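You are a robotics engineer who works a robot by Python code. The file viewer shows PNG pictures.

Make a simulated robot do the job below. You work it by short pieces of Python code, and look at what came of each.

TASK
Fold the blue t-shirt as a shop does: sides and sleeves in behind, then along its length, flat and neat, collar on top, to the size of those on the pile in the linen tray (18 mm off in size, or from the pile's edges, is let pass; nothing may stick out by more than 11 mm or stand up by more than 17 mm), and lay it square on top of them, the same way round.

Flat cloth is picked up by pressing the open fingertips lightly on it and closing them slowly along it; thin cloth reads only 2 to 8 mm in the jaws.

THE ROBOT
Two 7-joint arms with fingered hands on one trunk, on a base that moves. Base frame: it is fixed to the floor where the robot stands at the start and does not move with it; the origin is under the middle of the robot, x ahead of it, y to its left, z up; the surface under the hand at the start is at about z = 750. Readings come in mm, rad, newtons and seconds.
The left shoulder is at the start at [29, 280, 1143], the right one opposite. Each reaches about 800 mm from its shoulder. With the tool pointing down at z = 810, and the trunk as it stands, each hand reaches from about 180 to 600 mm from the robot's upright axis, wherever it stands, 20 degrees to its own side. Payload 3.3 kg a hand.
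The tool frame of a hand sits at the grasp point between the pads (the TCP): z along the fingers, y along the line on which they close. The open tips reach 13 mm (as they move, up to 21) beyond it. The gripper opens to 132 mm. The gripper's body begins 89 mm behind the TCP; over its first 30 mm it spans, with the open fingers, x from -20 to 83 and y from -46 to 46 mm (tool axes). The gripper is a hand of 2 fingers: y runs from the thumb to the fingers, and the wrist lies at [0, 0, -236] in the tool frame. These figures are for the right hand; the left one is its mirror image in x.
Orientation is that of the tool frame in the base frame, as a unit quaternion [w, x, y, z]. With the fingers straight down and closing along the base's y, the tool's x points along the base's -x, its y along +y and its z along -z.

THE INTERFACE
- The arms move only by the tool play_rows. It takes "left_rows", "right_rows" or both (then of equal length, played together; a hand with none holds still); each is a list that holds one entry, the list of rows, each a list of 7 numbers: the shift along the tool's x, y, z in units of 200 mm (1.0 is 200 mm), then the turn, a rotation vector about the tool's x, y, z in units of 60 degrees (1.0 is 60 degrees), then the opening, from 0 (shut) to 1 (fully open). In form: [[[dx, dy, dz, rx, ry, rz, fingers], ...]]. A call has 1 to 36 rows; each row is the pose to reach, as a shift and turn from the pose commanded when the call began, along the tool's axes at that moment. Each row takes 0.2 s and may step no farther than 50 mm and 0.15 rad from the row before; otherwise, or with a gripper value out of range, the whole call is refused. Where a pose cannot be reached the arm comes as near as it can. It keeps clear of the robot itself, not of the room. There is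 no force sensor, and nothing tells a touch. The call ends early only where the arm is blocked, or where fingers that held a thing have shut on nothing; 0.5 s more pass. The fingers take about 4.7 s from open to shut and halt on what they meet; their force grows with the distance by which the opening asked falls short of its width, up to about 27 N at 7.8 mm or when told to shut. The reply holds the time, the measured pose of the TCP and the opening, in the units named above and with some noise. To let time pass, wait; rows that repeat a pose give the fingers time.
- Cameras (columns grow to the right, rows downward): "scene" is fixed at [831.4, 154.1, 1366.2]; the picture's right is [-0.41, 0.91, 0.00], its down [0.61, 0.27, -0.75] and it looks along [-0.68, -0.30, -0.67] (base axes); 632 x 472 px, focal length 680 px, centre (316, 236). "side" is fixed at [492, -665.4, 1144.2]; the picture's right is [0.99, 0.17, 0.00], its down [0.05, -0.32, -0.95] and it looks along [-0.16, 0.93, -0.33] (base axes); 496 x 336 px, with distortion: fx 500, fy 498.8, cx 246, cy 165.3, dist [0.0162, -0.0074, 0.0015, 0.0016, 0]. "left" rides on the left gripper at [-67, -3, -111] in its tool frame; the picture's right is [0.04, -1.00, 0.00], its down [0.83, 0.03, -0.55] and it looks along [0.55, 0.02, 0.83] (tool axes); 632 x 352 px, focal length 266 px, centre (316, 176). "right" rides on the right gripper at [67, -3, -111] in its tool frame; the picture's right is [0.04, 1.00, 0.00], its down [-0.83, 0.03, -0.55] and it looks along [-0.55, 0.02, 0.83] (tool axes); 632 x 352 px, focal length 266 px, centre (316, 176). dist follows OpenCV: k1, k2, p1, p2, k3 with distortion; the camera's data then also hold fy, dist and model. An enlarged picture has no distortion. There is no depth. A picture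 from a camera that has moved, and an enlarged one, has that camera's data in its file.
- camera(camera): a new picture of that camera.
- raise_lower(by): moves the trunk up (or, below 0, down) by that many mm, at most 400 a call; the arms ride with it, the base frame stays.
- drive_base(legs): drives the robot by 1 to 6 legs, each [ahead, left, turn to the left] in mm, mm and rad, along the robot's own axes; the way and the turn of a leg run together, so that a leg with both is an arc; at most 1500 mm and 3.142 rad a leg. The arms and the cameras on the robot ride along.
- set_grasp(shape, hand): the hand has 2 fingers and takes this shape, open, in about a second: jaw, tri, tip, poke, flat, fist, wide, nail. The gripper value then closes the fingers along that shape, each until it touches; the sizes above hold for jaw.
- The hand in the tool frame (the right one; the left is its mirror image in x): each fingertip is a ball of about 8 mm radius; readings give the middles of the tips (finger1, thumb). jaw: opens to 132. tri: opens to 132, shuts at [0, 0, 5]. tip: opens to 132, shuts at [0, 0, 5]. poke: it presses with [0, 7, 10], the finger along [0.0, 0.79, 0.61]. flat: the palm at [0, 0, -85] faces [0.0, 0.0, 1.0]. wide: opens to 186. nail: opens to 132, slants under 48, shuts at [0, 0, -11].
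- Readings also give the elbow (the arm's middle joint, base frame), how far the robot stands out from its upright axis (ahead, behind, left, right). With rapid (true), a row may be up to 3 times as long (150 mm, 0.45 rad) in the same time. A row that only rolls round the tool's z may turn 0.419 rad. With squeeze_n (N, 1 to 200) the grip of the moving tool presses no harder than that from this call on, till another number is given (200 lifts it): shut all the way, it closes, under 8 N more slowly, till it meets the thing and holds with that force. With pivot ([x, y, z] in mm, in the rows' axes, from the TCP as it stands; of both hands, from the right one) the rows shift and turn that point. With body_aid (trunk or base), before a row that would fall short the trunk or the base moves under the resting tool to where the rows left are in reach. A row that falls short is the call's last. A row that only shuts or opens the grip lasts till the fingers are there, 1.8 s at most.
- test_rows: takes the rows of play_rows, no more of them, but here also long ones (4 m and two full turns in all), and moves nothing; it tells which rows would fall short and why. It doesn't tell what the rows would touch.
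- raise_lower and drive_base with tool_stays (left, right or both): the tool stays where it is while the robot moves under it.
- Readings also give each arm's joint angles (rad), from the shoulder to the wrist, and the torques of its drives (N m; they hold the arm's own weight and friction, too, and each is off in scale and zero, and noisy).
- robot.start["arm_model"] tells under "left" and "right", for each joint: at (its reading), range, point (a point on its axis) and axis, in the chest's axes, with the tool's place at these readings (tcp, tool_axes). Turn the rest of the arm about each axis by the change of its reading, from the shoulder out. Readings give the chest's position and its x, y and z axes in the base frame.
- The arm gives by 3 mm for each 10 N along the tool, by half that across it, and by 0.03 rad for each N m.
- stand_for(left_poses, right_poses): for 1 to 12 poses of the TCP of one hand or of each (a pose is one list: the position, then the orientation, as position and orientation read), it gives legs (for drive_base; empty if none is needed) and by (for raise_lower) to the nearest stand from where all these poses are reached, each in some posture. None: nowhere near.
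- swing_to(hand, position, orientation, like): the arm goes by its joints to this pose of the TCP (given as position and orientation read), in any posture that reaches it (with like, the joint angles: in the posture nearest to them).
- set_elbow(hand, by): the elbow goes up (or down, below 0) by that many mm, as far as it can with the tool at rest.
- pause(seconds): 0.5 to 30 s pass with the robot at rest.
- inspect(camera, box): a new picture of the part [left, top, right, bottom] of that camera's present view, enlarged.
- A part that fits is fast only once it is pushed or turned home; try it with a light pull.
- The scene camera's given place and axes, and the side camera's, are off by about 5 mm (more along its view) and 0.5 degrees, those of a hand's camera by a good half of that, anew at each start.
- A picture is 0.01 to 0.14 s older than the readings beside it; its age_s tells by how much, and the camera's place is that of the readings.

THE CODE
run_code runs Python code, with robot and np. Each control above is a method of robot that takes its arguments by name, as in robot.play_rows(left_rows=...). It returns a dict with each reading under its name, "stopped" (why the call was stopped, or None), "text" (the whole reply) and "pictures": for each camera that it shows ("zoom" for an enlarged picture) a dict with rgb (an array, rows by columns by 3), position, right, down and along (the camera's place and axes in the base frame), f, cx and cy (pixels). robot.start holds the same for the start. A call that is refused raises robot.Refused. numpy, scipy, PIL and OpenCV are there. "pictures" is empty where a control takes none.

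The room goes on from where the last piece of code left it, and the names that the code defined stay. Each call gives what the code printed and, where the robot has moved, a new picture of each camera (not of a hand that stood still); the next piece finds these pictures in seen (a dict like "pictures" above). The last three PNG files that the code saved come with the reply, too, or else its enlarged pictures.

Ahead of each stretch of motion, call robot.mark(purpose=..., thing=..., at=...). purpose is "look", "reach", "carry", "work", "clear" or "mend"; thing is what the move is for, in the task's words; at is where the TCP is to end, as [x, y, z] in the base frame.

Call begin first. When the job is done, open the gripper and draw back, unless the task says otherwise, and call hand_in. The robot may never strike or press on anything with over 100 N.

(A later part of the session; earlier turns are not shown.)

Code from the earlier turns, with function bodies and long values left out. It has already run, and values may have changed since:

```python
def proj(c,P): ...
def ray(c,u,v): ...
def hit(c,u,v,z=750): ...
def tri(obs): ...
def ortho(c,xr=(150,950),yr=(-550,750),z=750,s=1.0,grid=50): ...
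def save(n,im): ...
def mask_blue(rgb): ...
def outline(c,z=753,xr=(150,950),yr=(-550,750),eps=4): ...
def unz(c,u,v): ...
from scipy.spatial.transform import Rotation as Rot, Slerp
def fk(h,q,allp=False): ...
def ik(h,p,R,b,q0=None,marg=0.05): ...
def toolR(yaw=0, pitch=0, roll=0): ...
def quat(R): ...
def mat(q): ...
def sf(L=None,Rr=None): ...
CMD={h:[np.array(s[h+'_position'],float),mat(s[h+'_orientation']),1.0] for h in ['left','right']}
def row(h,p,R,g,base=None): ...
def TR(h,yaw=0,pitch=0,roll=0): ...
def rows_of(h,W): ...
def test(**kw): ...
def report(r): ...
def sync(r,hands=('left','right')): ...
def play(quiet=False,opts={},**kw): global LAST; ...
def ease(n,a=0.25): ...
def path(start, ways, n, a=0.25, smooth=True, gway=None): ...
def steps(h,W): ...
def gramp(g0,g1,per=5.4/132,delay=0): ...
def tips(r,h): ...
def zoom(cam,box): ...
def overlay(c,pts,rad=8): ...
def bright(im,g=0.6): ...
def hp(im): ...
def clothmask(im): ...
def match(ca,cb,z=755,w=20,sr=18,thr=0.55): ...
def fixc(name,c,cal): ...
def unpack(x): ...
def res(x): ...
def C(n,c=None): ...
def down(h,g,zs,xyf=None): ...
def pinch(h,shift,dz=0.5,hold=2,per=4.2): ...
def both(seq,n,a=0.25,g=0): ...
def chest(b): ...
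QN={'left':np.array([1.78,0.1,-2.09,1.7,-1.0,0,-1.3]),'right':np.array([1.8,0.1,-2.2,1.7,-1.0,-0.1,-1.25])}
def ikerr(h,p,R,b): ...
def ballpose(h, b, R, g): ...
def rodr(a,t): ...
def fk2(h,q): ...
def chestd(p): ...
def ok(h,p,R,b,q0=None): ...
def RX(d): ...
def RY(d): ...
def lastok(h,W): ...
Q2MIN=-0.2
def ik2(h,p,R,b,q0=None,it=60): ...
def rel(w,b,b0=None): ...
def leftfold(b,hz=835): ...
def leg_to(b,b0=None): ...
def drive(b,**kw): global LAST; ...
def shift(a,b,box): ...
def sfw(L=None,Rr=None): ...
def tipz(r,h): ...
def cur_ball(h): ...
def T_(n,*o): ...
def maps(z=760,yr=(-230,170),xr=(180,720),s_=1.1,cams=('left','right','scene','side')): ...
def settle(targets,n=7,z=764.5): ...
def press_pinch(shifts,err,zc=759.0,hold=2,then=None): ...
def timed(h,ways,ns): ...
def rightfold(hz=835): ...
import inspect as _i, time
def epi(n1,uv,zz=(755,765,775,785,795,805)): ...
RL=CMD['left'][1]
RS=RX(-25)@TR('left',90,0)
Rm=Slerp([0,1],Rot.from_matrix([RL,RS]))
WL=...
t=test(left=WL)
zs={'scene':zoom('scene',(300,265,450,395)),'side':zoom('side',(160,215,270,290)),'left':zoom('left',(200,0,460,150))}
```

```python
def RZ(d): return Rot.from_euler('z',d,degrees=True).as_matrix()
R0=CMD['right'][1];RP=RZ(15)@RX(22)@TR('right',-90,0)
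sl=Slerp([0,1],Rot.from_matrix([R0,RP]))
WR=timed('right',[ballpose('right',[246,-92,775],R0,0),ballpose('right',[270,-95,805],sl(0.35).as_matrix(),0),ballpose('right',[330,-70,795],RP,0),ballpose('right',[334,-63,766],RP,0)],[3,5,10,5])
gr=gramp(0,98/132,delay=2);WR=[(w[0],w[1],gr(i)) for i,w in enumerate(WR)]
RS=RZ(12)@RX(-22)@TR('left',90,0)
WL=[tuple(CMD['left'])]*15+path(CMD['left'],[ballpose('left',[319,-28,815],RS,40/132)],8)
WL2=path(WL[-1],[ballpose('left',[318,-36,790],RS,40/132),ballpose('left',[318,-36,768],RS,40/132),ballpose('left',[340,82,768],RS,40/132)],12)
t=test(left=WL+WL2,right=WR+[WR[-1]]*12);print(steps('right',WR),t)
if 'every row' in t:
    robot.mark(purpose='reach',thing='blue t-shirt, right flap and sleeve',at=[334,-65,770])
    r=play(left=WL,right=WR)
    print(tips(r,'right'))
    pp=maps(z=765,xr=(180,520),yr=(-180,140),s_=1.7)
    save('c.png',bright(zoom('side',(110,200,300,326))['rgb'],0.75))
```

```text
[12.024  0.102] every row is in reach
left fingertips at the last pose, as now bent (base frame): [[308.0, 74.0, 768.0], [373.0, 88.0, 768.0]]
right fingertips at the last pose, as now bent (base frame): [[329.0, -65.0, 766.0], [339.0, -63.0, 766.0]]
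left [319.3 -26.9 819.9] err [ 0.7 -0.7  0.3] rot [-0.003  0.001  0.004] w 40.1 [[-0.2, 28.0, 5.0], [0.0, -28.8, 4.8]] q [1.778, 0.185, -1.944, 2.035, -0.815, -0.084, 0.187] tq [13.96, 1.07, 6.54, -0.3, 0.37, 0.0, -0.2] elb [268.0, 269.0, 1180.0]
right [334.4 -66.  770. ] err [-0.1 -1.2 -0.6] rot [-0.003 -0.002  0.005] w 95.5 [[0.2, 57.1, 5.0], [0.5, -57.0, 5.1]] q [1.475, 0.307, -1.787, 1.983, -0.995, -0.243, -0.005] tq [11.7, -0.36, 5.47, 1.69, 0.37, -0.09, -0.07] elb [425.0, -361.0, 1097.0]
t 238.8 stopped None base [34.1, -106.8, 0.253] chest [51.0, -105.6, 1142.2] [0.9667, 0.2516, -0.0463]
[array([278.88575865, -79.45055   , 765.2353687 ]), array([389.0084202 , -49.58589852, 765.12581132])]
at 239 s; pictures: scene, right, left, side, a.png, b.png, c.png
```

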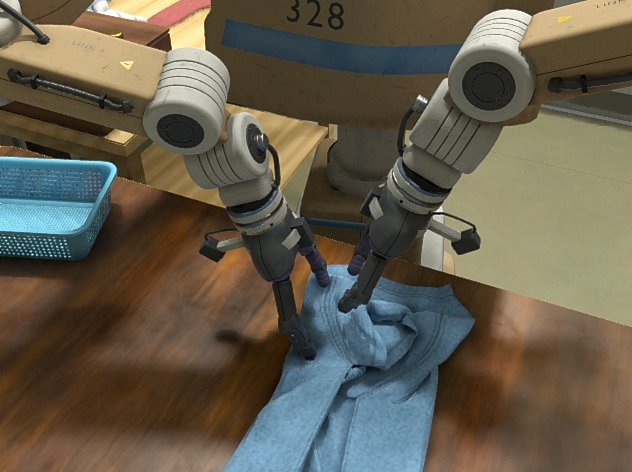

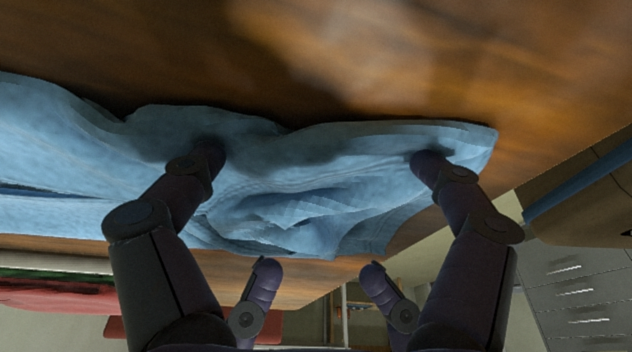

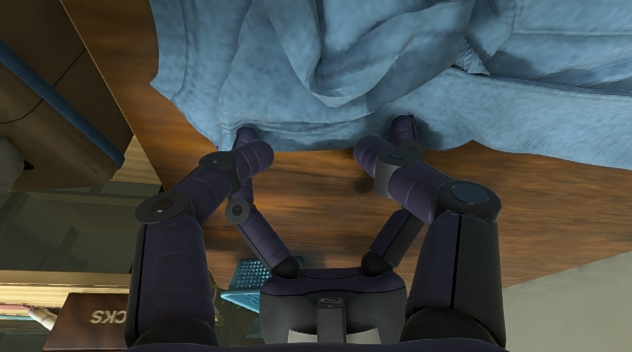

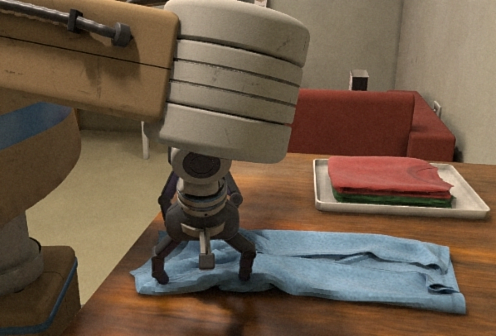

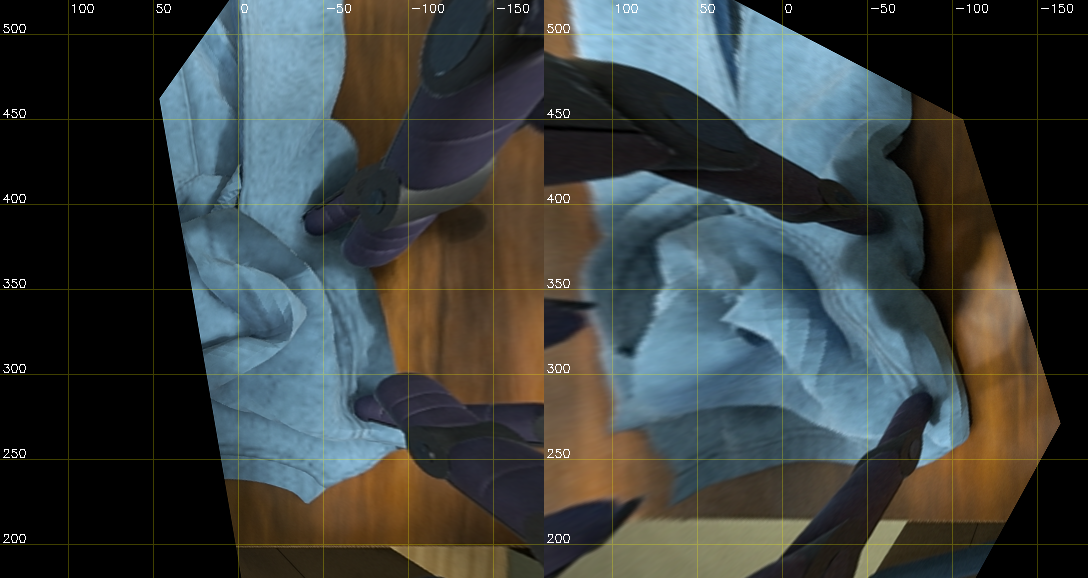

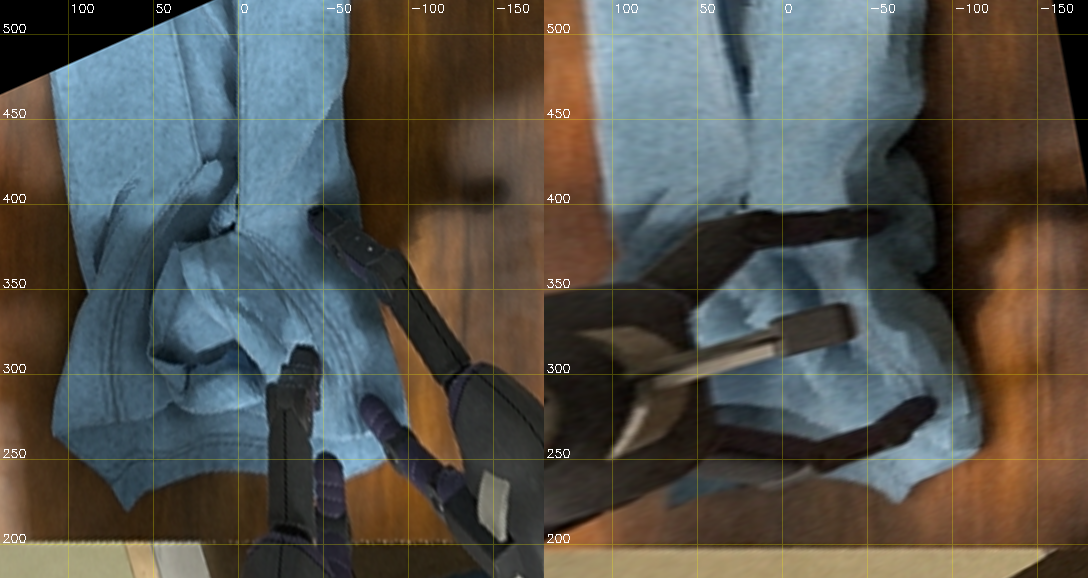

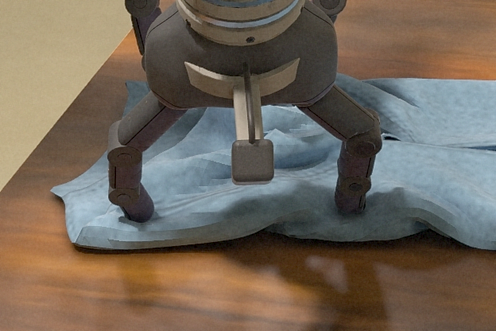

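```python
RS=CMD['left'][1];g=40/132
WR=path(CMD['right'],[ballpose('right',[334,-63,762.3],RP,CMD['right'][2])],3)
WL=timed('left',[ballpose('left',[319,-44,792],RS,g),ballpose('left',[319,-45,766],RS,g)],[3,4])
WL+=path(WL[-1],[ballpose('left',[325,10,767],RS,g),ballpose('left',[334,76,767.5],RS,g)],14,a=0.2)
WL+=path(WL[-1],[ballpose('left',[337,88,780],RS,g),ballpose('left',[340,100,820],RS,g)],5,a=0.3)
WR+=[WR[-1]]*(len(WL)-len(WR))
t=test(left=WL,right=WR);print(steps('left',WL),t)
if 'every row' in t:
    robot.mark(purpose='work',thing='blue t-shirt, right sleeve',at=[340,102,825])
    r=play(left=WL,right=WR)
    print(tips(r,'right'))
    pp=maps(z=765,xr=(180,520),yr=(-160,160),s_=1.7)
    save('c.png',bright(zoom('scene',(280,250,490,420))['rgb'],0.75))
```

```text
[16.48  0.  ] every row is in reach
left fingertips at the last pose, as now bent (base frame): [[313.0, 93.0, 820.0], [369.0, 105.0, 820.0]]
right fingertips at the last pose, as now bent (base frame): [[279.0, -78.0, 762.0], [389.0, -49.0, 762.0]]
left [340.  100.8 824.2] err [ 0.4 -1.  -0.4] rot [-0.001  0.002  0.001] w 39.1 [[-0.2, 28.0, 5.0], [0.0, -28.8, 4.8]] q [1.869, 0.562, -2.091, 2.039, -0.756, 0.093, -0.164] tq [13.41, -0.83, 6.33, -0.69, 0.4, 0.12, -0.16] elb [208.0, 364.0, 1194.0]
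right [334.3 -65.2 766.8] err [-0.2 -0.4 -0.1] rot [-0.002 -0.002  0.002] w 97.6 [[0.2, 57.1, 5.0], [0.5, -57.0, 5.1]] q [1.477, 0.305, -1.799, 1.977, -0.981, -0.244, -0.01] tq [11.27, -0.2, 4.94, 1.86, 0.16, 0.03, -0.13] elb [425.0, -361.0, 1096.0]
t 245.1 stopped None base [34.1, -106.8, 0.253] chest [50.8, -104.9, 1141.5] [0.9667, 0.2516, -0.0464]
[array([278.74815456, -78.47394793, 761.97871648]), array([388.96146788, -48.94539377, 761.98630018])]
at 245 s; pictures: scene, right, left, side, a.png, b.png, c.png
```

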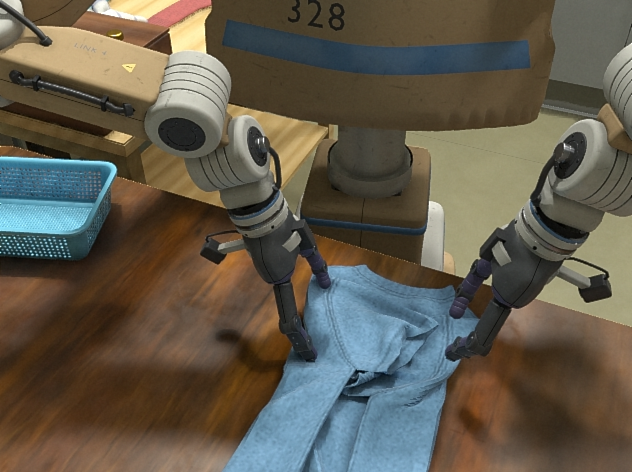

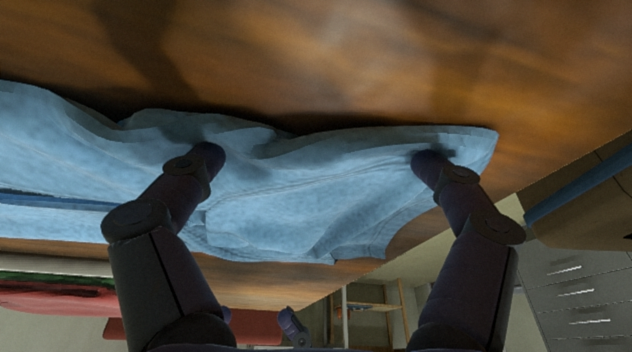

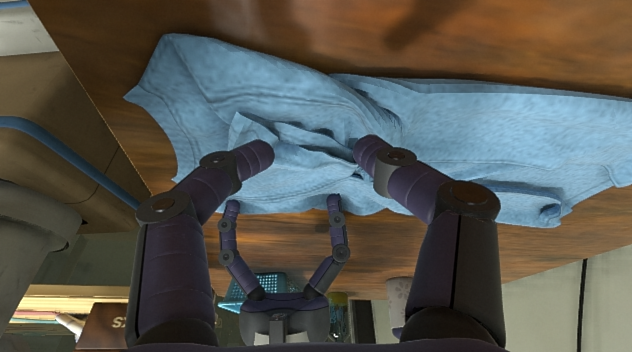

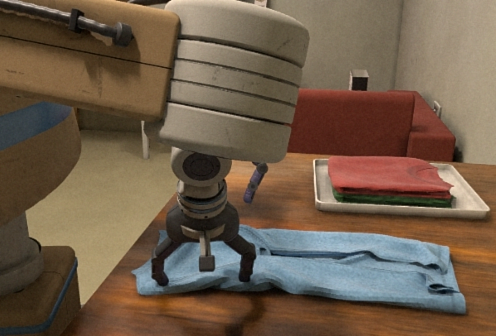

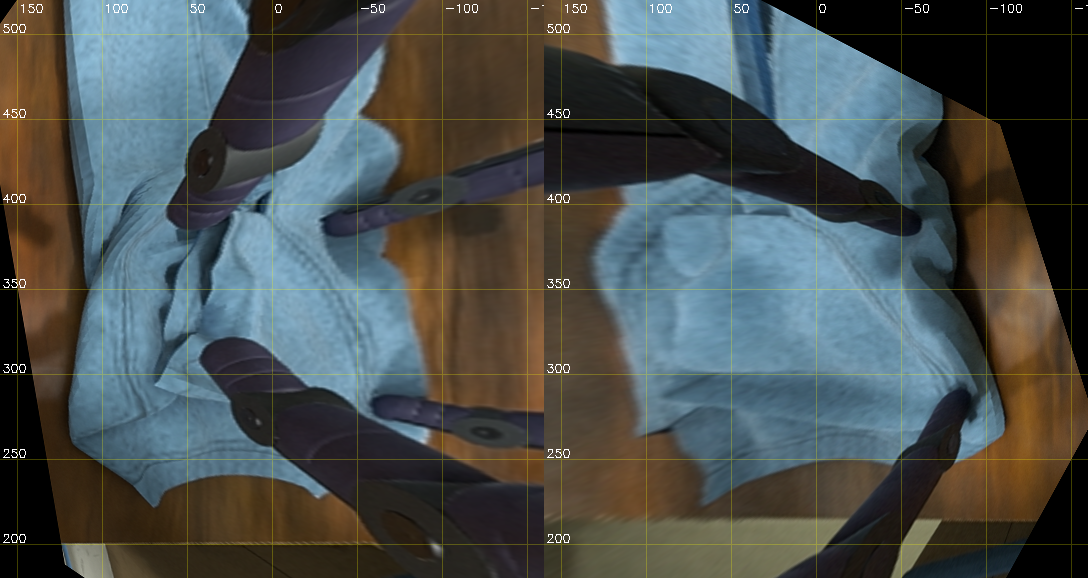

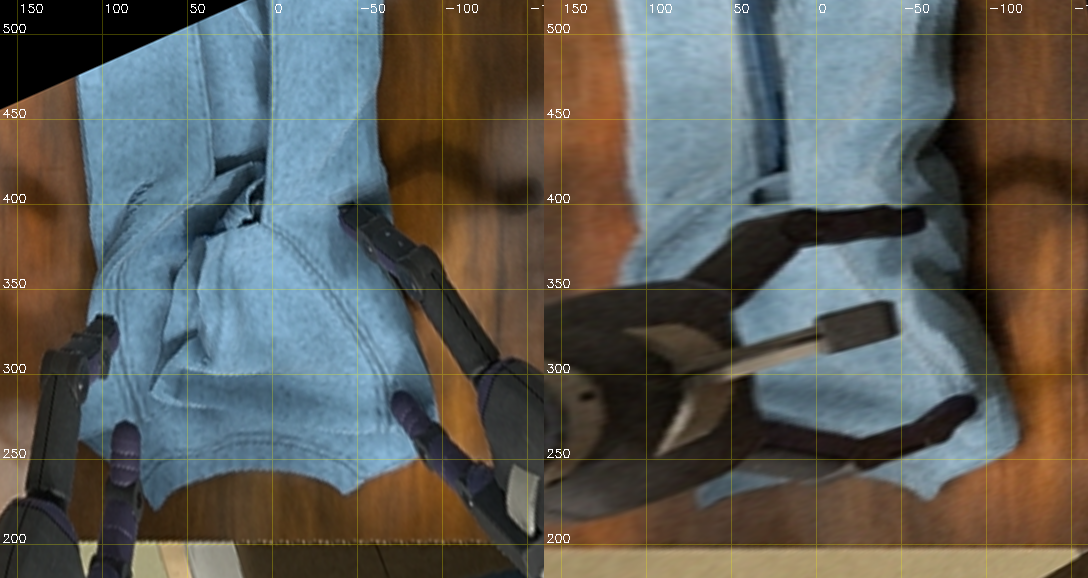

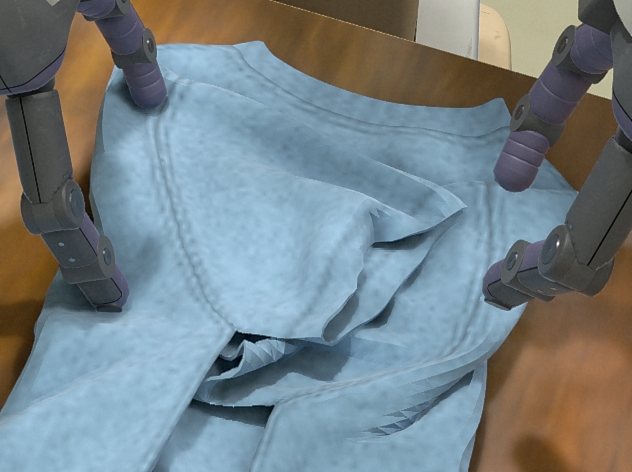

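```python
g=98/132
RLp=RY(2)@RX(-20)@TR('left',90,0);RRp=RX(20)@TR('right',-90,0)
WL=timed('left',[ballpose('left',[420,90,805],RLp,g),ballpose('left',[432,86,775],RLp,g),ballpose('left',[432,85,764.3],RLp,g)],[7,4,3])
gr=gramp(40/132,g);WL=[(w[0],w[1],gr(i)) for i,w in enumerate(WL)]
WR=timed('right',[ballpose('right',[340,-66,788],RP,g),ballpose('right',[450,-46,790],RRp,g),ballpose('right',[462,-42,772],RRp,g),ballpose('right',[462,-42,762.5],RRp,g)],[3,6,2,3])
WR+=path(WR[-1],[ballpose('right',[468,-63,762.5],RRp,g)],6);WL+=[WL[-1]]*6
t=test(left=WL,right=WR);print(steps('left',WL),steps('right',WR),t)
if 'every row' in t:
    robot.mark(purpose='work',thing='blue t-shirt, smoothing the waist',at=[468,-65,767])
    r=play(left=WL,right=WR)
    print(tips(r,'left'),tips(r,'right'))
    pp=maps(z=762,xr=(180,740),yr=(-160,160),s_=1.4)
    save('c.png',bright(zoom('side',(110,180,496,336))['rgb'],0.75))
```

```text
[16.972  0.039] [30.792  0.055] every row is in reach
left fingertips at the last pose, as now bent (base frame): [[404.0, 84.0, 765.0], [461.0, 84.0, 763.0]]
right fingertips at the last pose, as now bent (base frame): [[411.0, -64.0, 762.0], [525.0, -64.0, 762.0]]
left [433.   85.  769.4] err [ 0.8 -1.7  0.4] rot [ 0.002 -0.    -0.   ] w 100.0 [[-0.8, 57.9, 5.6], [0.5, -58.0, 5.7]] q [1.714, 0.19, -2.169, 1.326, -0.742, 0.452, -0.553] tq [16.22, 0.81, 5.53, -0.78, 0.0, 0.18, -0.12] elb [269.0, 274.0, 1154.0]
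right [468.2 -64.8 767.3] err [ 0.2 -0.1  0.1] rot [ 0.001 -0.003  0.002] w 98.3 [[0.2, 57.1, 5.0], [0.1, -58.1, 3.5]] q [1.527, 0.305, -1.798, 1.545, -0.967, -0.051, -0.103] tq [13.86, 0.42, 5.06, 0.63, -0.08, -0.07, -0.11] elb [427.0, -360.0, 1110.0]
t 249.6 stopped None base [34.1, -106.8, 0.253] chest [51.6, -105.2, 1141.0] [0.9667, 0.2516, -0.0473]
[array([374.94334545,  83.86433022, 765.85809133]), array([490.78627765,  82.57440534, 762.21650462])] [array([411.1125834 , -63.40514426, 762.34709747]), array([526.30789195, -63.56104371, 764.16824643])]
at 251 s; pictures: scene, right, left, side, a.png, b.png, c.png
```

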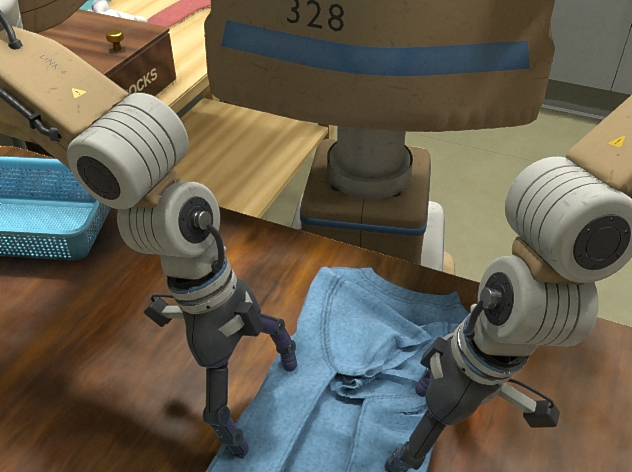

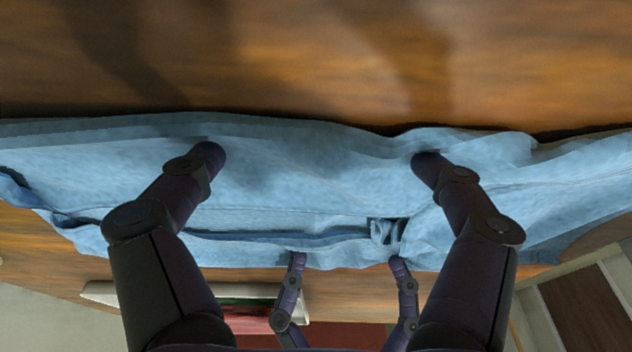

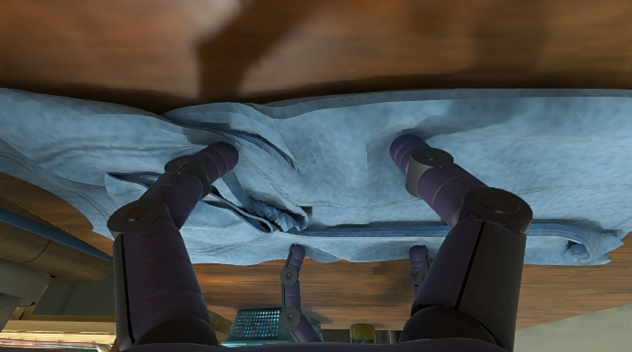

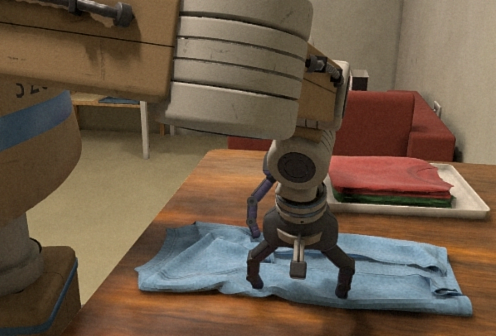

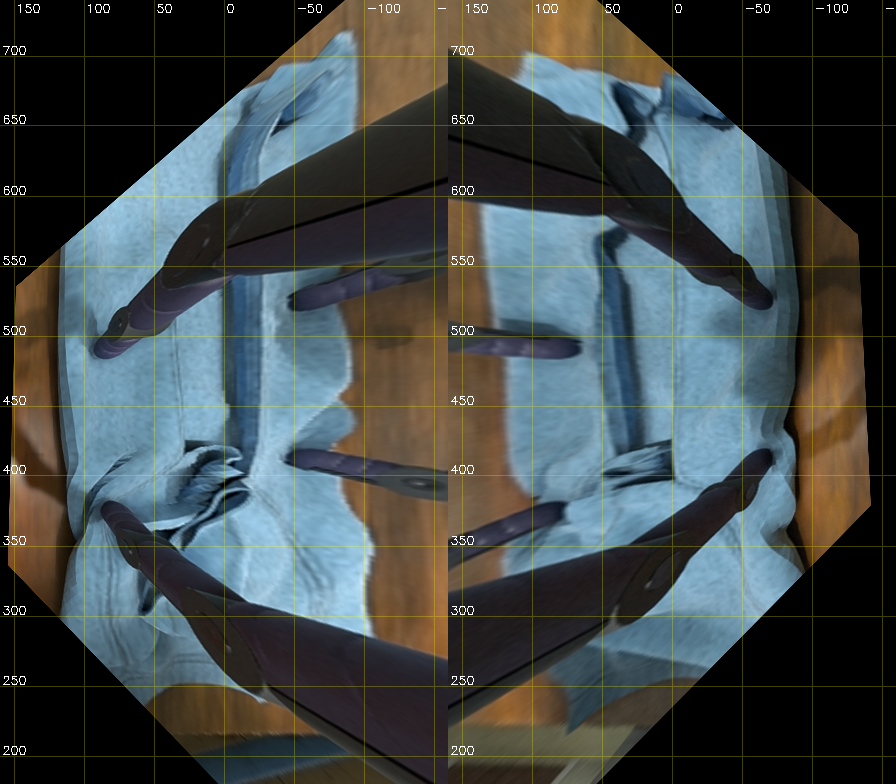

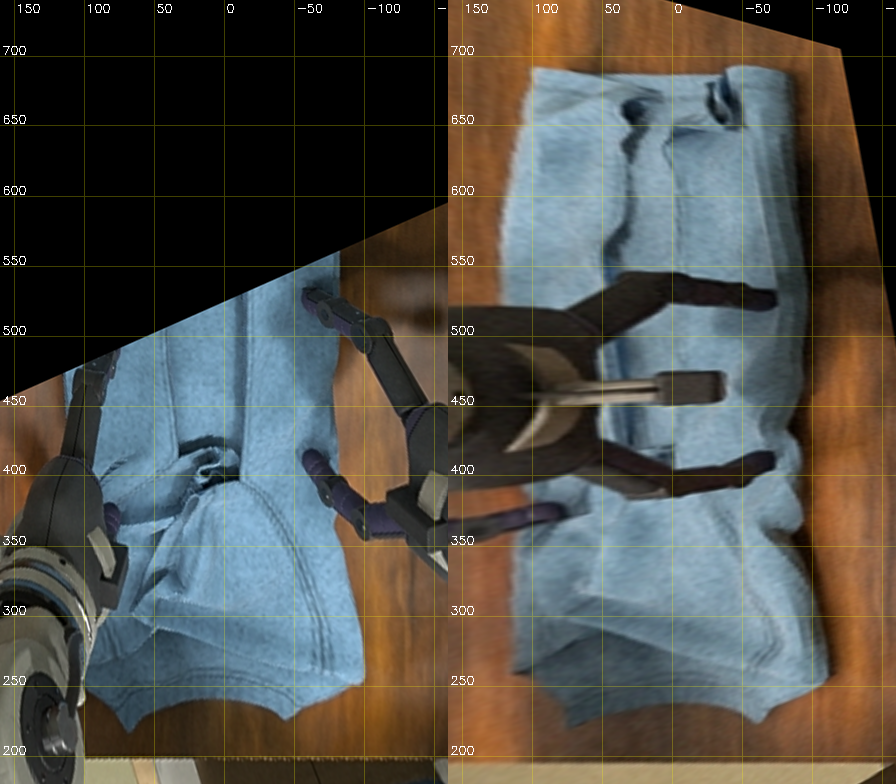

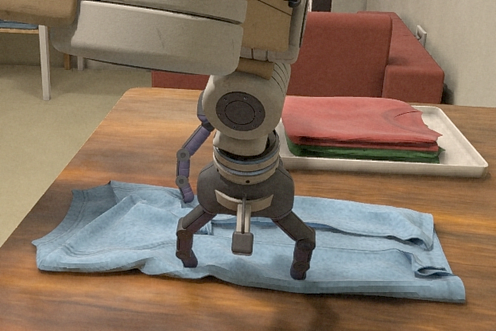

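```python
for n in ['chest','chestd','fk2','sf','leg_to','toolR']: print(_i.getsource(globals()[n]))
print(QN,Q2MIN)
def best(h,p,R,b,n=10,seed=0):
    rng=np.random.default_rng(seed);out=[]
    for k in range(n):
        q0=np.array(QN[h])+(rng.normal(size=7)*[0.5,0.5,0.5,0.4,0.5,0.5,1.0] if k else 0)
        q,e,cl,P=ik2(h,p,R,b,q0=q0)
        out.append((round(e>2)*1000+e-min(cl,30)/10,q,e,cl,P))
    out.sort(key=lambda o:o[0]);return out[0][1:]
for bx in (0,25,50):
  for dz in (0,-80):
    b=(bx,15,0,dz);s=''
    for psi,pit in ((40,50),(50,55),(30,50)):
        R0=TR('left',-psi,pit)
        q,e,cl,P=best('left',[288,70,768],R0,b,n=5)
        s+=f' | psi{psi} p{pit} start e{e:.0f} cl{cl:.0f} q7 {q[6]:.2f}'
        for th in (80,95,110):
            q,e,cl,P=best('left',[385,80,800],RY(th)@R0,b,n=5)
            s+=f' {th}:e{e:.0f}'
    print(b,s)
```

```text
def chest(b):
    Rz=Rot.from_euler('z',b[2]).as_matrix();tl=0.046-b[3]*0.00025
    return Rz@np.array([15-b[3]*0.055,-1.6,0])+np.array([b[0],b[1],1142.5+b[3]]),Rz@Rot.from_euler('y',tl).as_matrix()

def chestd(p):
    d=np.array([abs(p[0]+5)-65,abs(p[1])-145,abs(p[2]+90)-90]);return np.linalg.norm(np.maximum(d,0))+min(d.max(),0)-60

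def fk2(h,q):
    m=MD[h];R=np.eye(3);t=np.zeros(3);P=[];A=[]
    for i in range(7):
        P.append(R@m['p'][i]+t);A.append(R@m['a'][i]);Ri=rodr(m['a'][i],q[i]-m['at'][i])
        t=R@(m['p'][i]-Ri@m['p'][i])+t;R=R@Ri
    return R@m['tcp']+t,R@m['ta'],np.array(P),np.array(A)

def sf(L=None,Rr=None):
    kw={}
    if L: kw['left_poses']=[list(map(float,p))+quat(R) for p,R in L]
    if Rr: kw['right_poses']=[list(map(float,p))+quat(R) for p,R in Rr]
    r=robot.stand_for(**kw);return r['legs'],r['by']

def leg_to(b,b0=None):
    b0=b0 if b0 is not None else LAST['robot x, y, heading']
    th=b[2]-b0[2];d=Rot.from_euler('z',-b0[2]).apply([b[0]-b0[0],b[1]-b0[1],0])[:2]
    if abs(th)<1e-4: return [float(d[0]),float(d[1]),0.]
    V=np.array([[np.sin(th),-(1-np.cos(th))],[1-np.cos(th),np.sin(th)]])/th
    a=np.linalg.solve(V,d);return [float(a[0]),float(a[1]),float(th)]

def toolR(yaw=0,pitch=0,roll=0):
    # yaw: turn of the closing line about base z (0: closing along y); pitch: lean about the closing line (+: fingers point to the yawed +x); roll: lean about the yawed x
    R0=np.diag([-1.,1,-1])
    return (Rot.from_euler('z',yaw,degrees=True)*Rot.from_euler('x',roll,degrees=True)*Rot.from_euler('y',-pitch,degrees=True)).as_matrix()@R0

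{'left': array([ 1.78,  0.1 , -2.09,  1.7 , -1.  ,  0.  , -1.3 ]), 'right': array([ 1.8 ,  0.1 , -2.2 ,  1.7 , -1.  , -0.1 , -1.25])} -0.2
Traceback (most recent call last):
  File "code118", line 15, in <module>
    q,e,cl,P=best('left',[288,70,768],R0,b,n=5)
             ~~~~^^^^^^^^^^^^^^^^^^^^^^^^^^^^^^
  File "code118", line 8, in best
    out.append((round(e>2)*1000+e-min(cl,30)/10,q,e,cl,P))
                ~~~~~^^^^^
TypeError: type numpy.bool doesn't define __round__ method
at 251 s; pictures: none, as the robot has not moved
```

```python
def best(h,p,R,b,n=10,seed=0):
    rng=np.random.default_rng(seed);out=[]
    for k in range(n):
        q0=np.array(QN[h])+(rng.normal(size=7)*[0.5,0.5,0.5,0.4,0.5,0.5,1.0] if k else 0)
        q,e,cl,P=ik2(h,p,R,b,q0=q0)
        out.append((float(e>2)*1000+e-min(cl,30)/10,q,e,cl,P))
    out.sort(key=lambda o:o[0]);return out[0][1:]
t0=time.time()
for bx in (-40,0,50):
  for dz in (0,-80):
    b=(bx,15,0,dz);s=''
    for psi,pit in ((40,50),(55,55),(25,45)):
        R0=TR('left',-psi,pit)
        q,e,cl,P=best('left',[288,70,768],R0,b,n=3)
        s+=f'\n   psi{psi} p{pit} start e{e:.0f} cl{cl:.0f} q7 {q[6]:.2f}'
        for th in (65,80,95,110):
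            q,e,cl,P=best('left',[385,80,800],RY(th)@R0,b,n=3)
            s+=f' {th}:e{e:.0f}'
    print(b,s)
print(time.time()-t0)
```

```text
(-40, 15, 0, 0) 
   psi40 p50 start e16 cl32 q7 -1.00 65:e0 80:e2 95:e32 110:e62
   psi55 p55 start e42 cl82 q7 -2.95 65:e0 80:e0 95:e24 110:e49
   psi25 p45 start e7 cl32 q7 -0.98 65:e0 80:e27 95:e55 110:e79
(-40, 15, 0, -80) 
   psi40 p50 start e5 cl37 q7 -2.50 65:e0 80:e0 95:e14 110:e41
   psi55 p55 start e19 cl70 q7 -2.95 65:e0 80:e0 95:e2 110:e25
   psi25 p45 start e14 cl35 q7 -0.84 65:e0 80:e19 95:e55 110:e60
(0, 15, 0, 0) 
   psi40 p50 start e0 cl8 q7 -1.41 65:e0 80:e0 95:e8 110:e38
   psi55 p55 start e27 cl15 q7 -1.18 65:e0 80:e0 95:e0 110:e25
   psi25 p45 start e26 cl16 q7 -0.95 65:e0 80:e4 95:e38 110:e55
(0, 15, 0, -80) 
   psi40 p50 start e29 cl5 q7 -2.43 65:e0 80:e0 95:e0 110:e14
   psi55 p55 start e26 cl31 q7 -1.08 65:e0 80:e0 95:e0 110:e0
   psi25 p45 start e36 cl25 q7 -0.86 65:e0 80:e0 95:e4 110:e33
(50, 15, 0, 0) 
   psi40 p50 start e0 cl-29 q7 -1.94 65:e0 80:e0 95:e0 110:e7
   psi55 p55 start e7 cl10 q7 -1.32 65:e0 80:e0 95:e0 110:e0
   psi25 p45 start e0 cl-56 q7 -2.60 65:e0 80:e0 95:e15 110:e24
(50, 15, 0, -80) 
   psi40 p50 start e46 cl-69 q7 -2.47 65:e0 80:e0 95:e0 110:e0
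   psi55 p55 start e44 cl18 q7 -1.23 65:e0 80:e0 95:e0 110:e0
   psi25 p45 start e67 cl14 q7 -0.91 65:e0 80:e0 95:e0 110:e1
2.5715267658233643
at 251 s; pictures: none, as the robot has not moved
```

```python
for bx in (-90,-130,-170):
  for dz in (0,-60):
    b=(bx,15,0,dz);s=''
    for psi,pit in ((40,60),(30,60),(40,55)):
        R0=TR('left',-psi,pit)
        q,e,cl,P=best('left',[283,78,766],R0,b,n=4)
        s+=f'\n   psi{psi} p{pit} start e{e:.0f} cl{cl:.0f} q {np.round(q,2)}'
        for th,p in ((50,[215,78,1010]),(75,[215,78,1010]),(85,[228,78,950])):
            q,e,cl,P=best('left',p,RY(th)@R0,b,n=3)
            s+=f' {th}:e{e:.0f}'
    print(b,s)
for bx in (30,50):
  for dz in (0,-60):
    b=(bx,15,0,dz);s=''
    for psi,pit in ((40,60),(30,60)):
        R0=TR('left',-psi,pit);s+=f'\n   psi{psi} p{pit}'
        for th,p in ((75,[228,78,950]),(90,[228,78,950]),(110,[385,78,800]),(120,[385,78,800]),(120,[410,78,800])):
            q,e,cl,P=best('left',p,RY(th)@R0,b,n=3)
            s+=f' {th}:e{e:.0f} cl{cl:.0f};'
    print(b,s)
print()
for dz in (0,-60,-120):
    b=(34.1,-106.8,0.253,dz)
    print(dz,[ (yw,pt,round(best('right',[700,16,767],TR('right',yw,pt),b,n=3)[1])) for yw,pt in ((0,50),(0,60),(15,50),(15,60),(25,55))], round(best('left',[278,17,767],TR('left',0,0),b,n=3)[2]))
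```

```text
(-90, 15, 0, 0) 
   psi40 p60 start e27 cl55 q [ 1.43 -0.15 -2.52  2.09 -1.42 -1.65 -1.03] 50:e0 75:e0 85:e0
   psi30 p60 start e2 cl61 q [ 1.44 -0.18 -2.52  2.03 -1.42 -1.58 -0.94] 50:e0 75:e0 85:e0
   psi40 p55 start e23 cl89 q [ 1.56  0.32 -2.52  2.13  0.3  -1.01 -2.95] 50:e0 75:e0 85:e0
(-90, 15, 0, -60) 
   psi40 p60 start e10 cl56 q [ 1.67 -0.17 -2.52  2.29 -1.42 -1.59 -0.92] 50:e0 75:e0 85:e0
   psi30 p60 start e0 cl44 q [ 1.57  0.07 -2.26  2.29 -1.16 -1.53 -1.45] 50:e0 75:e0 85:e0
   psi40 p55 start e12 cl79 q [ 1.72  0.37 -2.52  2.31  0.3  -1.07 -2.95] 50:e0 75:e0 85:e0
(-130, 15, 0, 0) 
   psi40 p60 start e30 cl125 q [ 1.56  0.33 -2.52  2.    0.35 -0.9  -2.95] 50:e0 75:e0 85:e0
   psi30 p60 start e23 cl76 q [ 1.45 -0.2  -2.52  1.95 -1.42 -1.54 -0.92] 50:e0 75:e0 85:e0
   psi40 p55 start e15 cl126 q [ 1.56  0.34 -2.52  2.01  0.31 -0.87 -2.95] 50:e0 75:e0 85:e0
(-130, 15, 0, -60) 
   psi40 p60 start e20 cl114 q [ 1.72  0.38 -2.52  2.18  0.33 -0.95 -2.95] 50:e0 75:e0 85:e0
   psi30 p60 start e10 cl72 q [ 1.78 -0.2  -2.52  2.19 -1.06 -1.41 -1.13] 50:e0 75:e0 85:e0
   psi40 p55 start e4 cl115 q [ 1.73  0.4  -2.52  2.19  0.3  -0.92 -2.95] 50:e0 75:e0 85:e0
(-170, 15, 0, 0) 
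   psi40 p60 start e20 cl162 q [ 1.55  0.34 -2.52  1.86  0.37 -0.76 -2.95] 50:e0 75:e0 85:e0
   psi30 p60 start e10 cl138 q [ 1.48  0.27 -2.52  1.88  0.46 -1.   -2.95] 50:e0 75:e0 85:e0
   psi40 p55 start e5 cl162 q [ 1.56  0.35 -2.52  1.87  0.34 -0.74 -2.95] 50:e0 75:e0 85:e0
(-170, 15, 0, -60) 
   psi40 p60 start e11 cl150 q [ 1.72  0.4  -2.52  2.05  0.35 -0.81 -2.95] 50:e0 75:e0 85:e0
   psi30 p60 start e2 cl123 q [ 1.65  0.32 -2.52  2.07  0.45 -1.07 -2.95] 50:e0 75:e0 85:e0
   psi40 p55 start e0 cl153 q [ 1.76  0.39 -2.51  2.05  0.26 -0.79 -2.88] 50:e0 75:e0 85:e0
(30, 15, 0, 0) 
   psi40 p60 75:e0 cl70; 90:e0 cl88; 110:e0 cl170; 120:e13 cl171; 120:e28 cl176;
   psi30 p60 75:e0 cl67; 90:e0 cl88; 110:e2 cl172; 120:e17 cl167; 120:e33 cl169;
(30, 15, 0, -60) 
   psi40 p60 75:e0 cl64; 90:e0 cl83; 110:e0 cl193; 120:e0 cl178; 120:e9 cl180;
   psi30 p60 75:e0 cl62; 90:e0 cl82; 110:e0 cl175; 120:e0 cl168; 120:e19 cl169;
(50, 15, 0, 0) 
   psi40 p60 75:e3 cl52; 90:e0 cl68; 110:e0 cl185; 120:e1 cl168; 120:e16 cl172;
   psi30 p60 75:e0 cl47; 90:e0 cl68; 110:e0 cl169; 120:e6 cl161; 120:e20 cl169;
(50, 15, 0, -60) 
   psi40 p60 75:e1 cl46; 90:e0 cl63; 110:e0 cl210; 120:e0 cl194; 120:e0 cl175;
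   psi30 p60 75:e0 cl42; 90:e0 cl62; 110:e0 cl186; 120:e0 cl169; 120:e2 cl172;

0 [(0, 50, 30), (0, 60, 29), (15, 50, 8), (15, 60, 2), (25, 55, 0)] 110
-60 [(0, 50, 16), (0, 60, 12), (15, 50, 0), (15, 60, 0), (25, 55, 0)] 105
-120 [(0, 50, 9), (0, 60, 1), (15, 50, 0), (15, 60, 0), (25, 55, 0)] 98
at 251 s; pictures: none, as the robot has not moved
```

```python
g=124/132;gl=20/132
RP=RZ(5.3)@RY(-0.8)@RX(20)@TR('right',-90,0);RS=RZ(-3)@RX(-22)@TR('left',90,0)
WR=timed('right',[ballpose('right',[462,-65,790],CMD['right'][1],g),ballpose('right',[330,-64,798],RP,g),ballpose('right',[315.5,-62,780],RP,g),ballpose('right',[315.5,-61.5,772],RP,g)],[3,8,3,2])
gr=gramp(98/132,g,delay=3);WR=[(w[0],w[1],gr(i)) for i,w in enumerate(WR)]
WL=timed('left',[ballpose('left',[428,85,795],CMD['left'][1],gl),ballpose('left',[330,20,815],RS,gl),ballpose('left',[297,-36,795],RS,gl)],[3,8,5])
gr=gramp(98/132,gl,delay=2,per=5.6/132);WL=[(w[0],w[1],gr(i)) for i,w in enumerate(WL)]
t=test(left=WL,right=WR);print(steps('left',WL),steps('right',WR),t)
if 'every row' in t:
    robot.mark(purpose='reach',thing='blue t-shirt, right shoulder',at=[315,-63,777])
    r=play(left=WL,right=WR)
    print(tips(r,'left'),tips(r,'right'))
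    pp=maps(z=760,xr=(180,480),yr=(-160,160),s_=1.7)
    save('c.png',bright(zoom('right',(330,80,560,240))['rgb'],0.75))
```

```text
[2.3733e+01 1.1000e-02] [2.7639e+01 1.5000e-02] every row is in reach
left fingertips at the last pose, as now bent (base frame): [[250.0, -34.0, 795.0], [344.0, -39.0, 795.0]]
right fingertips at the last pose, as now bent (base frame): [[259.0, -67.0, 771.0], [372.0, -57.0, 772.0]]
left [297.1 -35.7 799.1] err [ 0.  -1.6 -0.5] rot [ 0.001 -0.003  0.001] w 18.7 [[-0.1, 10.5, 3.3], [0.6, -14.3, 2.8]] q [1.759, 0.133, -2.023, 1.993, -0.738, -0.021, -0.07] tq [13.76, 1.04, 6.41, 0.43, 0.37, 0.07, -0.18] elb [273.0, 256.0, 1174.0]
right [315.7 -64.1 776.3] err [ 0.1 -0.9 -0.4] rot [ 0.002 -0.003 -0.002] w 122.1 [[0.1, 70.3, 4.9], [0.4, -69.2, 4.0]] q [1.491, 0.222, -1.792, 2.086, -1.08, -0.382, 0.349] tq [11.42, 0.5, 5.29, 1.87, 0.29, -0.1, -0.12] elb [424.0, -336.0, 1102.0]
t 254.4 stopped None base [34.1, -106.8, 0.253] chest [50.8, -105.6, 1143.5] [0.9668, 0.2516, -0.0457]
[array([286.56387768, -36.3000337 , 795.97268709]), array([311.30539939, -38.03432332, 796.76599854])] [array([245.63428681, -68.84817161, 770.43819978]), array([384.58518786, -56.86015591, 773.6138222 ])]
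at 255 s; pictures: scene, right, left, side, a.png, b.png, c.png
```

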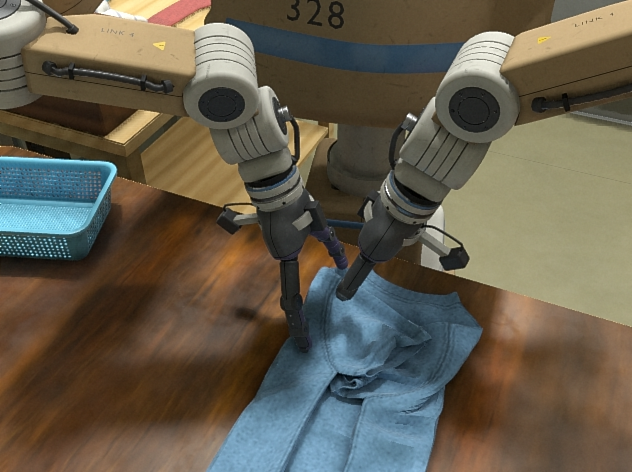

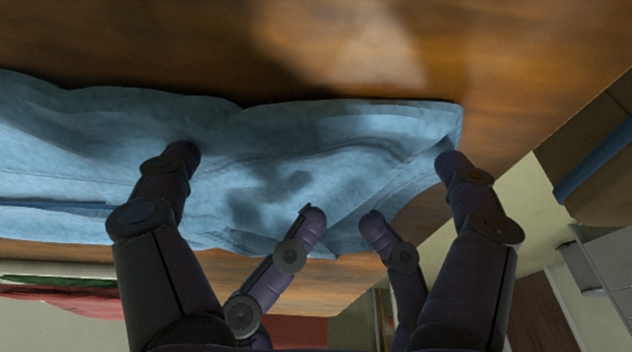

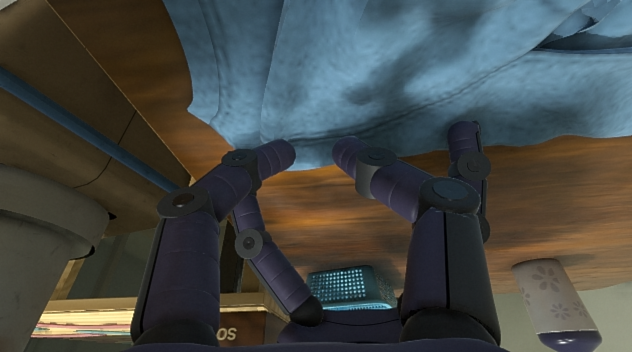

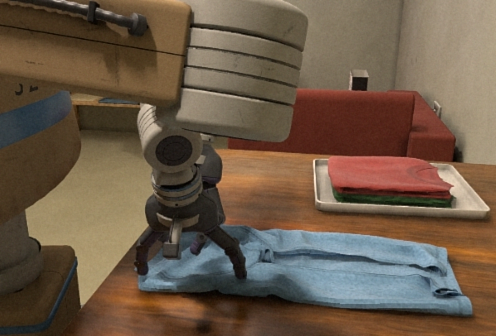

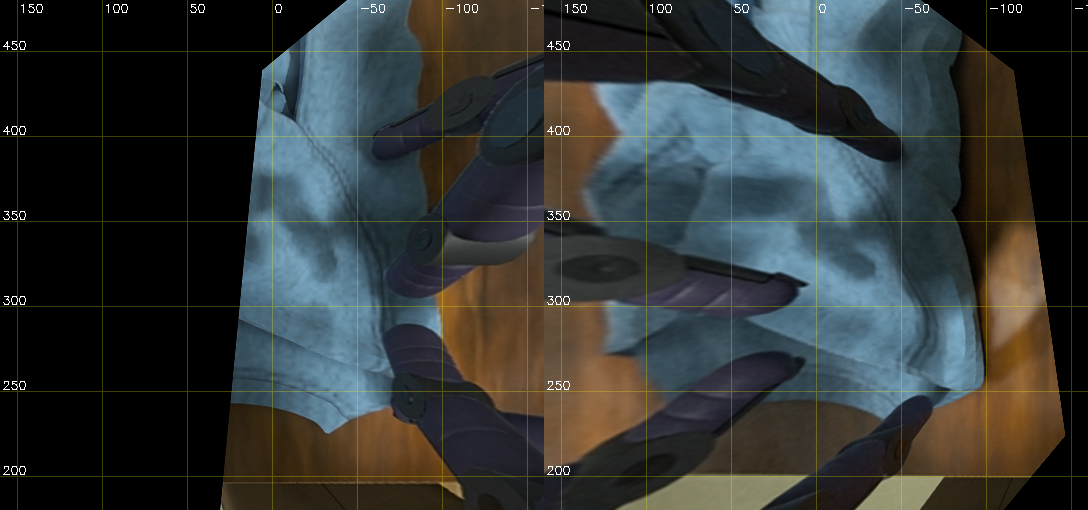

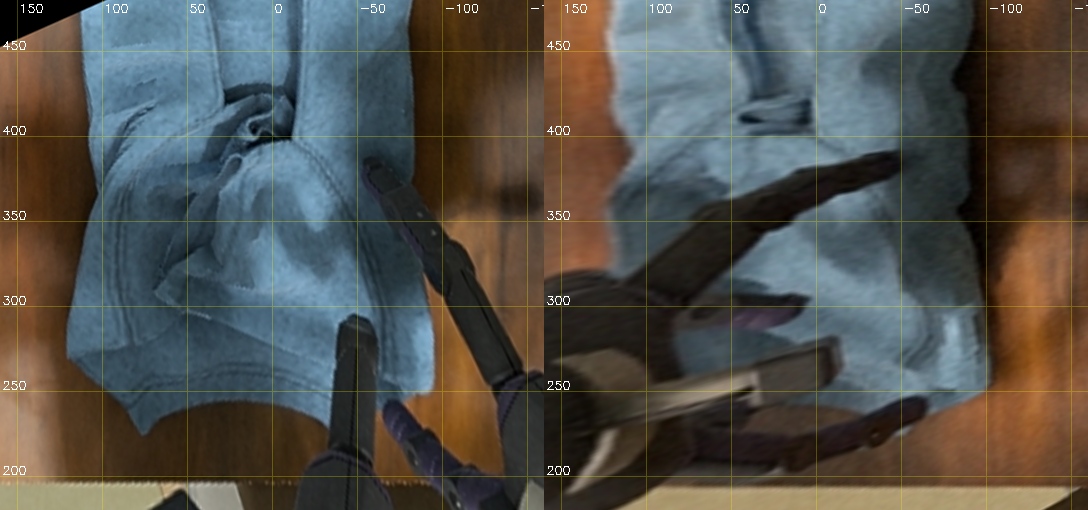

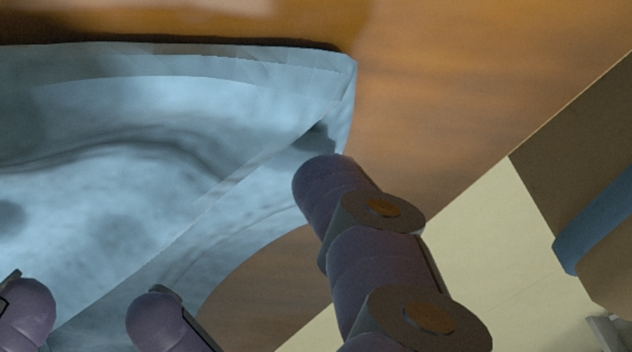

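```python
g=124/132;gl=20/132
WR=path(CMD['right'],[ballpose('right',[316.5,-59,761.2],RP,g)],4)
WL=timed('left',[ballpose('left',[294,-38,780],RS,gl),ballpose('left',[294,-37,764],RS,gl)],[3,3])
WL+=path(WL[-1],[ballpose('left',[308,25,765.7],RS,gl),ballpose('left',[314,78,767],RS,gl)],13,a=0.2)
WL+=path(WL[-1],[ballpose('left',[314,88,780],RS,gl),ballpose('left',[310,90,815],RS,gl)],4,a=0.3)
WR+=[WR[-1]]*(len(WL)-len(WR))
t=test(left=WL,right=WR);print(steps('left',WL),t)
if 'every row' in t:
    robot.mark(purpose='work',thing='blue t-shirt, right shoulder and sleeve',at=[310,92,820])
    r=play(left=WL,right=WR)
    print(tips(r,'right'))
    pp=maps(z=762,xr=(180,520),yr=(-160,160),s_=1.7)
    save('c.png',bright(zoom('scene',(280,250,490,420))['rgb'],0.75))
```

```text
[18.244  0.   ] every row is in reach
left fingertips at the last pose, as now bent (base frame): [[293.0, 90.0, 815.0], [328.0, 89.0, 816.0]]
right fingertips at the last pose, as now bent (base frame): [[247.0, -66.0, 760.0], [386.0, -54.0, 763.0]]
left [310.1  90.7 819.7] err [ 0.  -1.2  0.1] rot [-0.002 -0.006  0.   ] w 20.7 [[0.0, 18.4, 4.4], [-0.2, -18.8, 4.3]] q [1.888, 0.527, -2.133, 2.072, -0.733, 0.152, -0.368] tq [13.38, -0.14, 6.63, -0.48, 0.24, 0.17, -0.14] elb [213.0, 356.0, 1198.0]
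right [316.5 -61.  765.6] err [-0.1 -0.3 -0.3] rot [ 0.002 -0.003 -0.002] w 123.8 [[0.1, 70.3, 4.9], [0.3, -71.8, 4.9]] q [1.47, 0.215, -1.803, 2.058, -1.066, -0.398, 0.319] tq [11.11, -0.12, 4.99, 1.96, 0.22, -0.08, -0.07] elb [423.0, -335.0, 1093.0]
t 259.6 stopped None base [34.1, -106.8, 0.253] chest [50.7, -104.8, 1141.1] [0.9667, 0.2515, -0.0465]
[array([246.43428681, -65.74817161, 759.73819978]), array([387.95193839, -53.12299587, 762.14843419])]
at 260 s; pictures: scene, right, left, side, a.png, b.png, c.png
```

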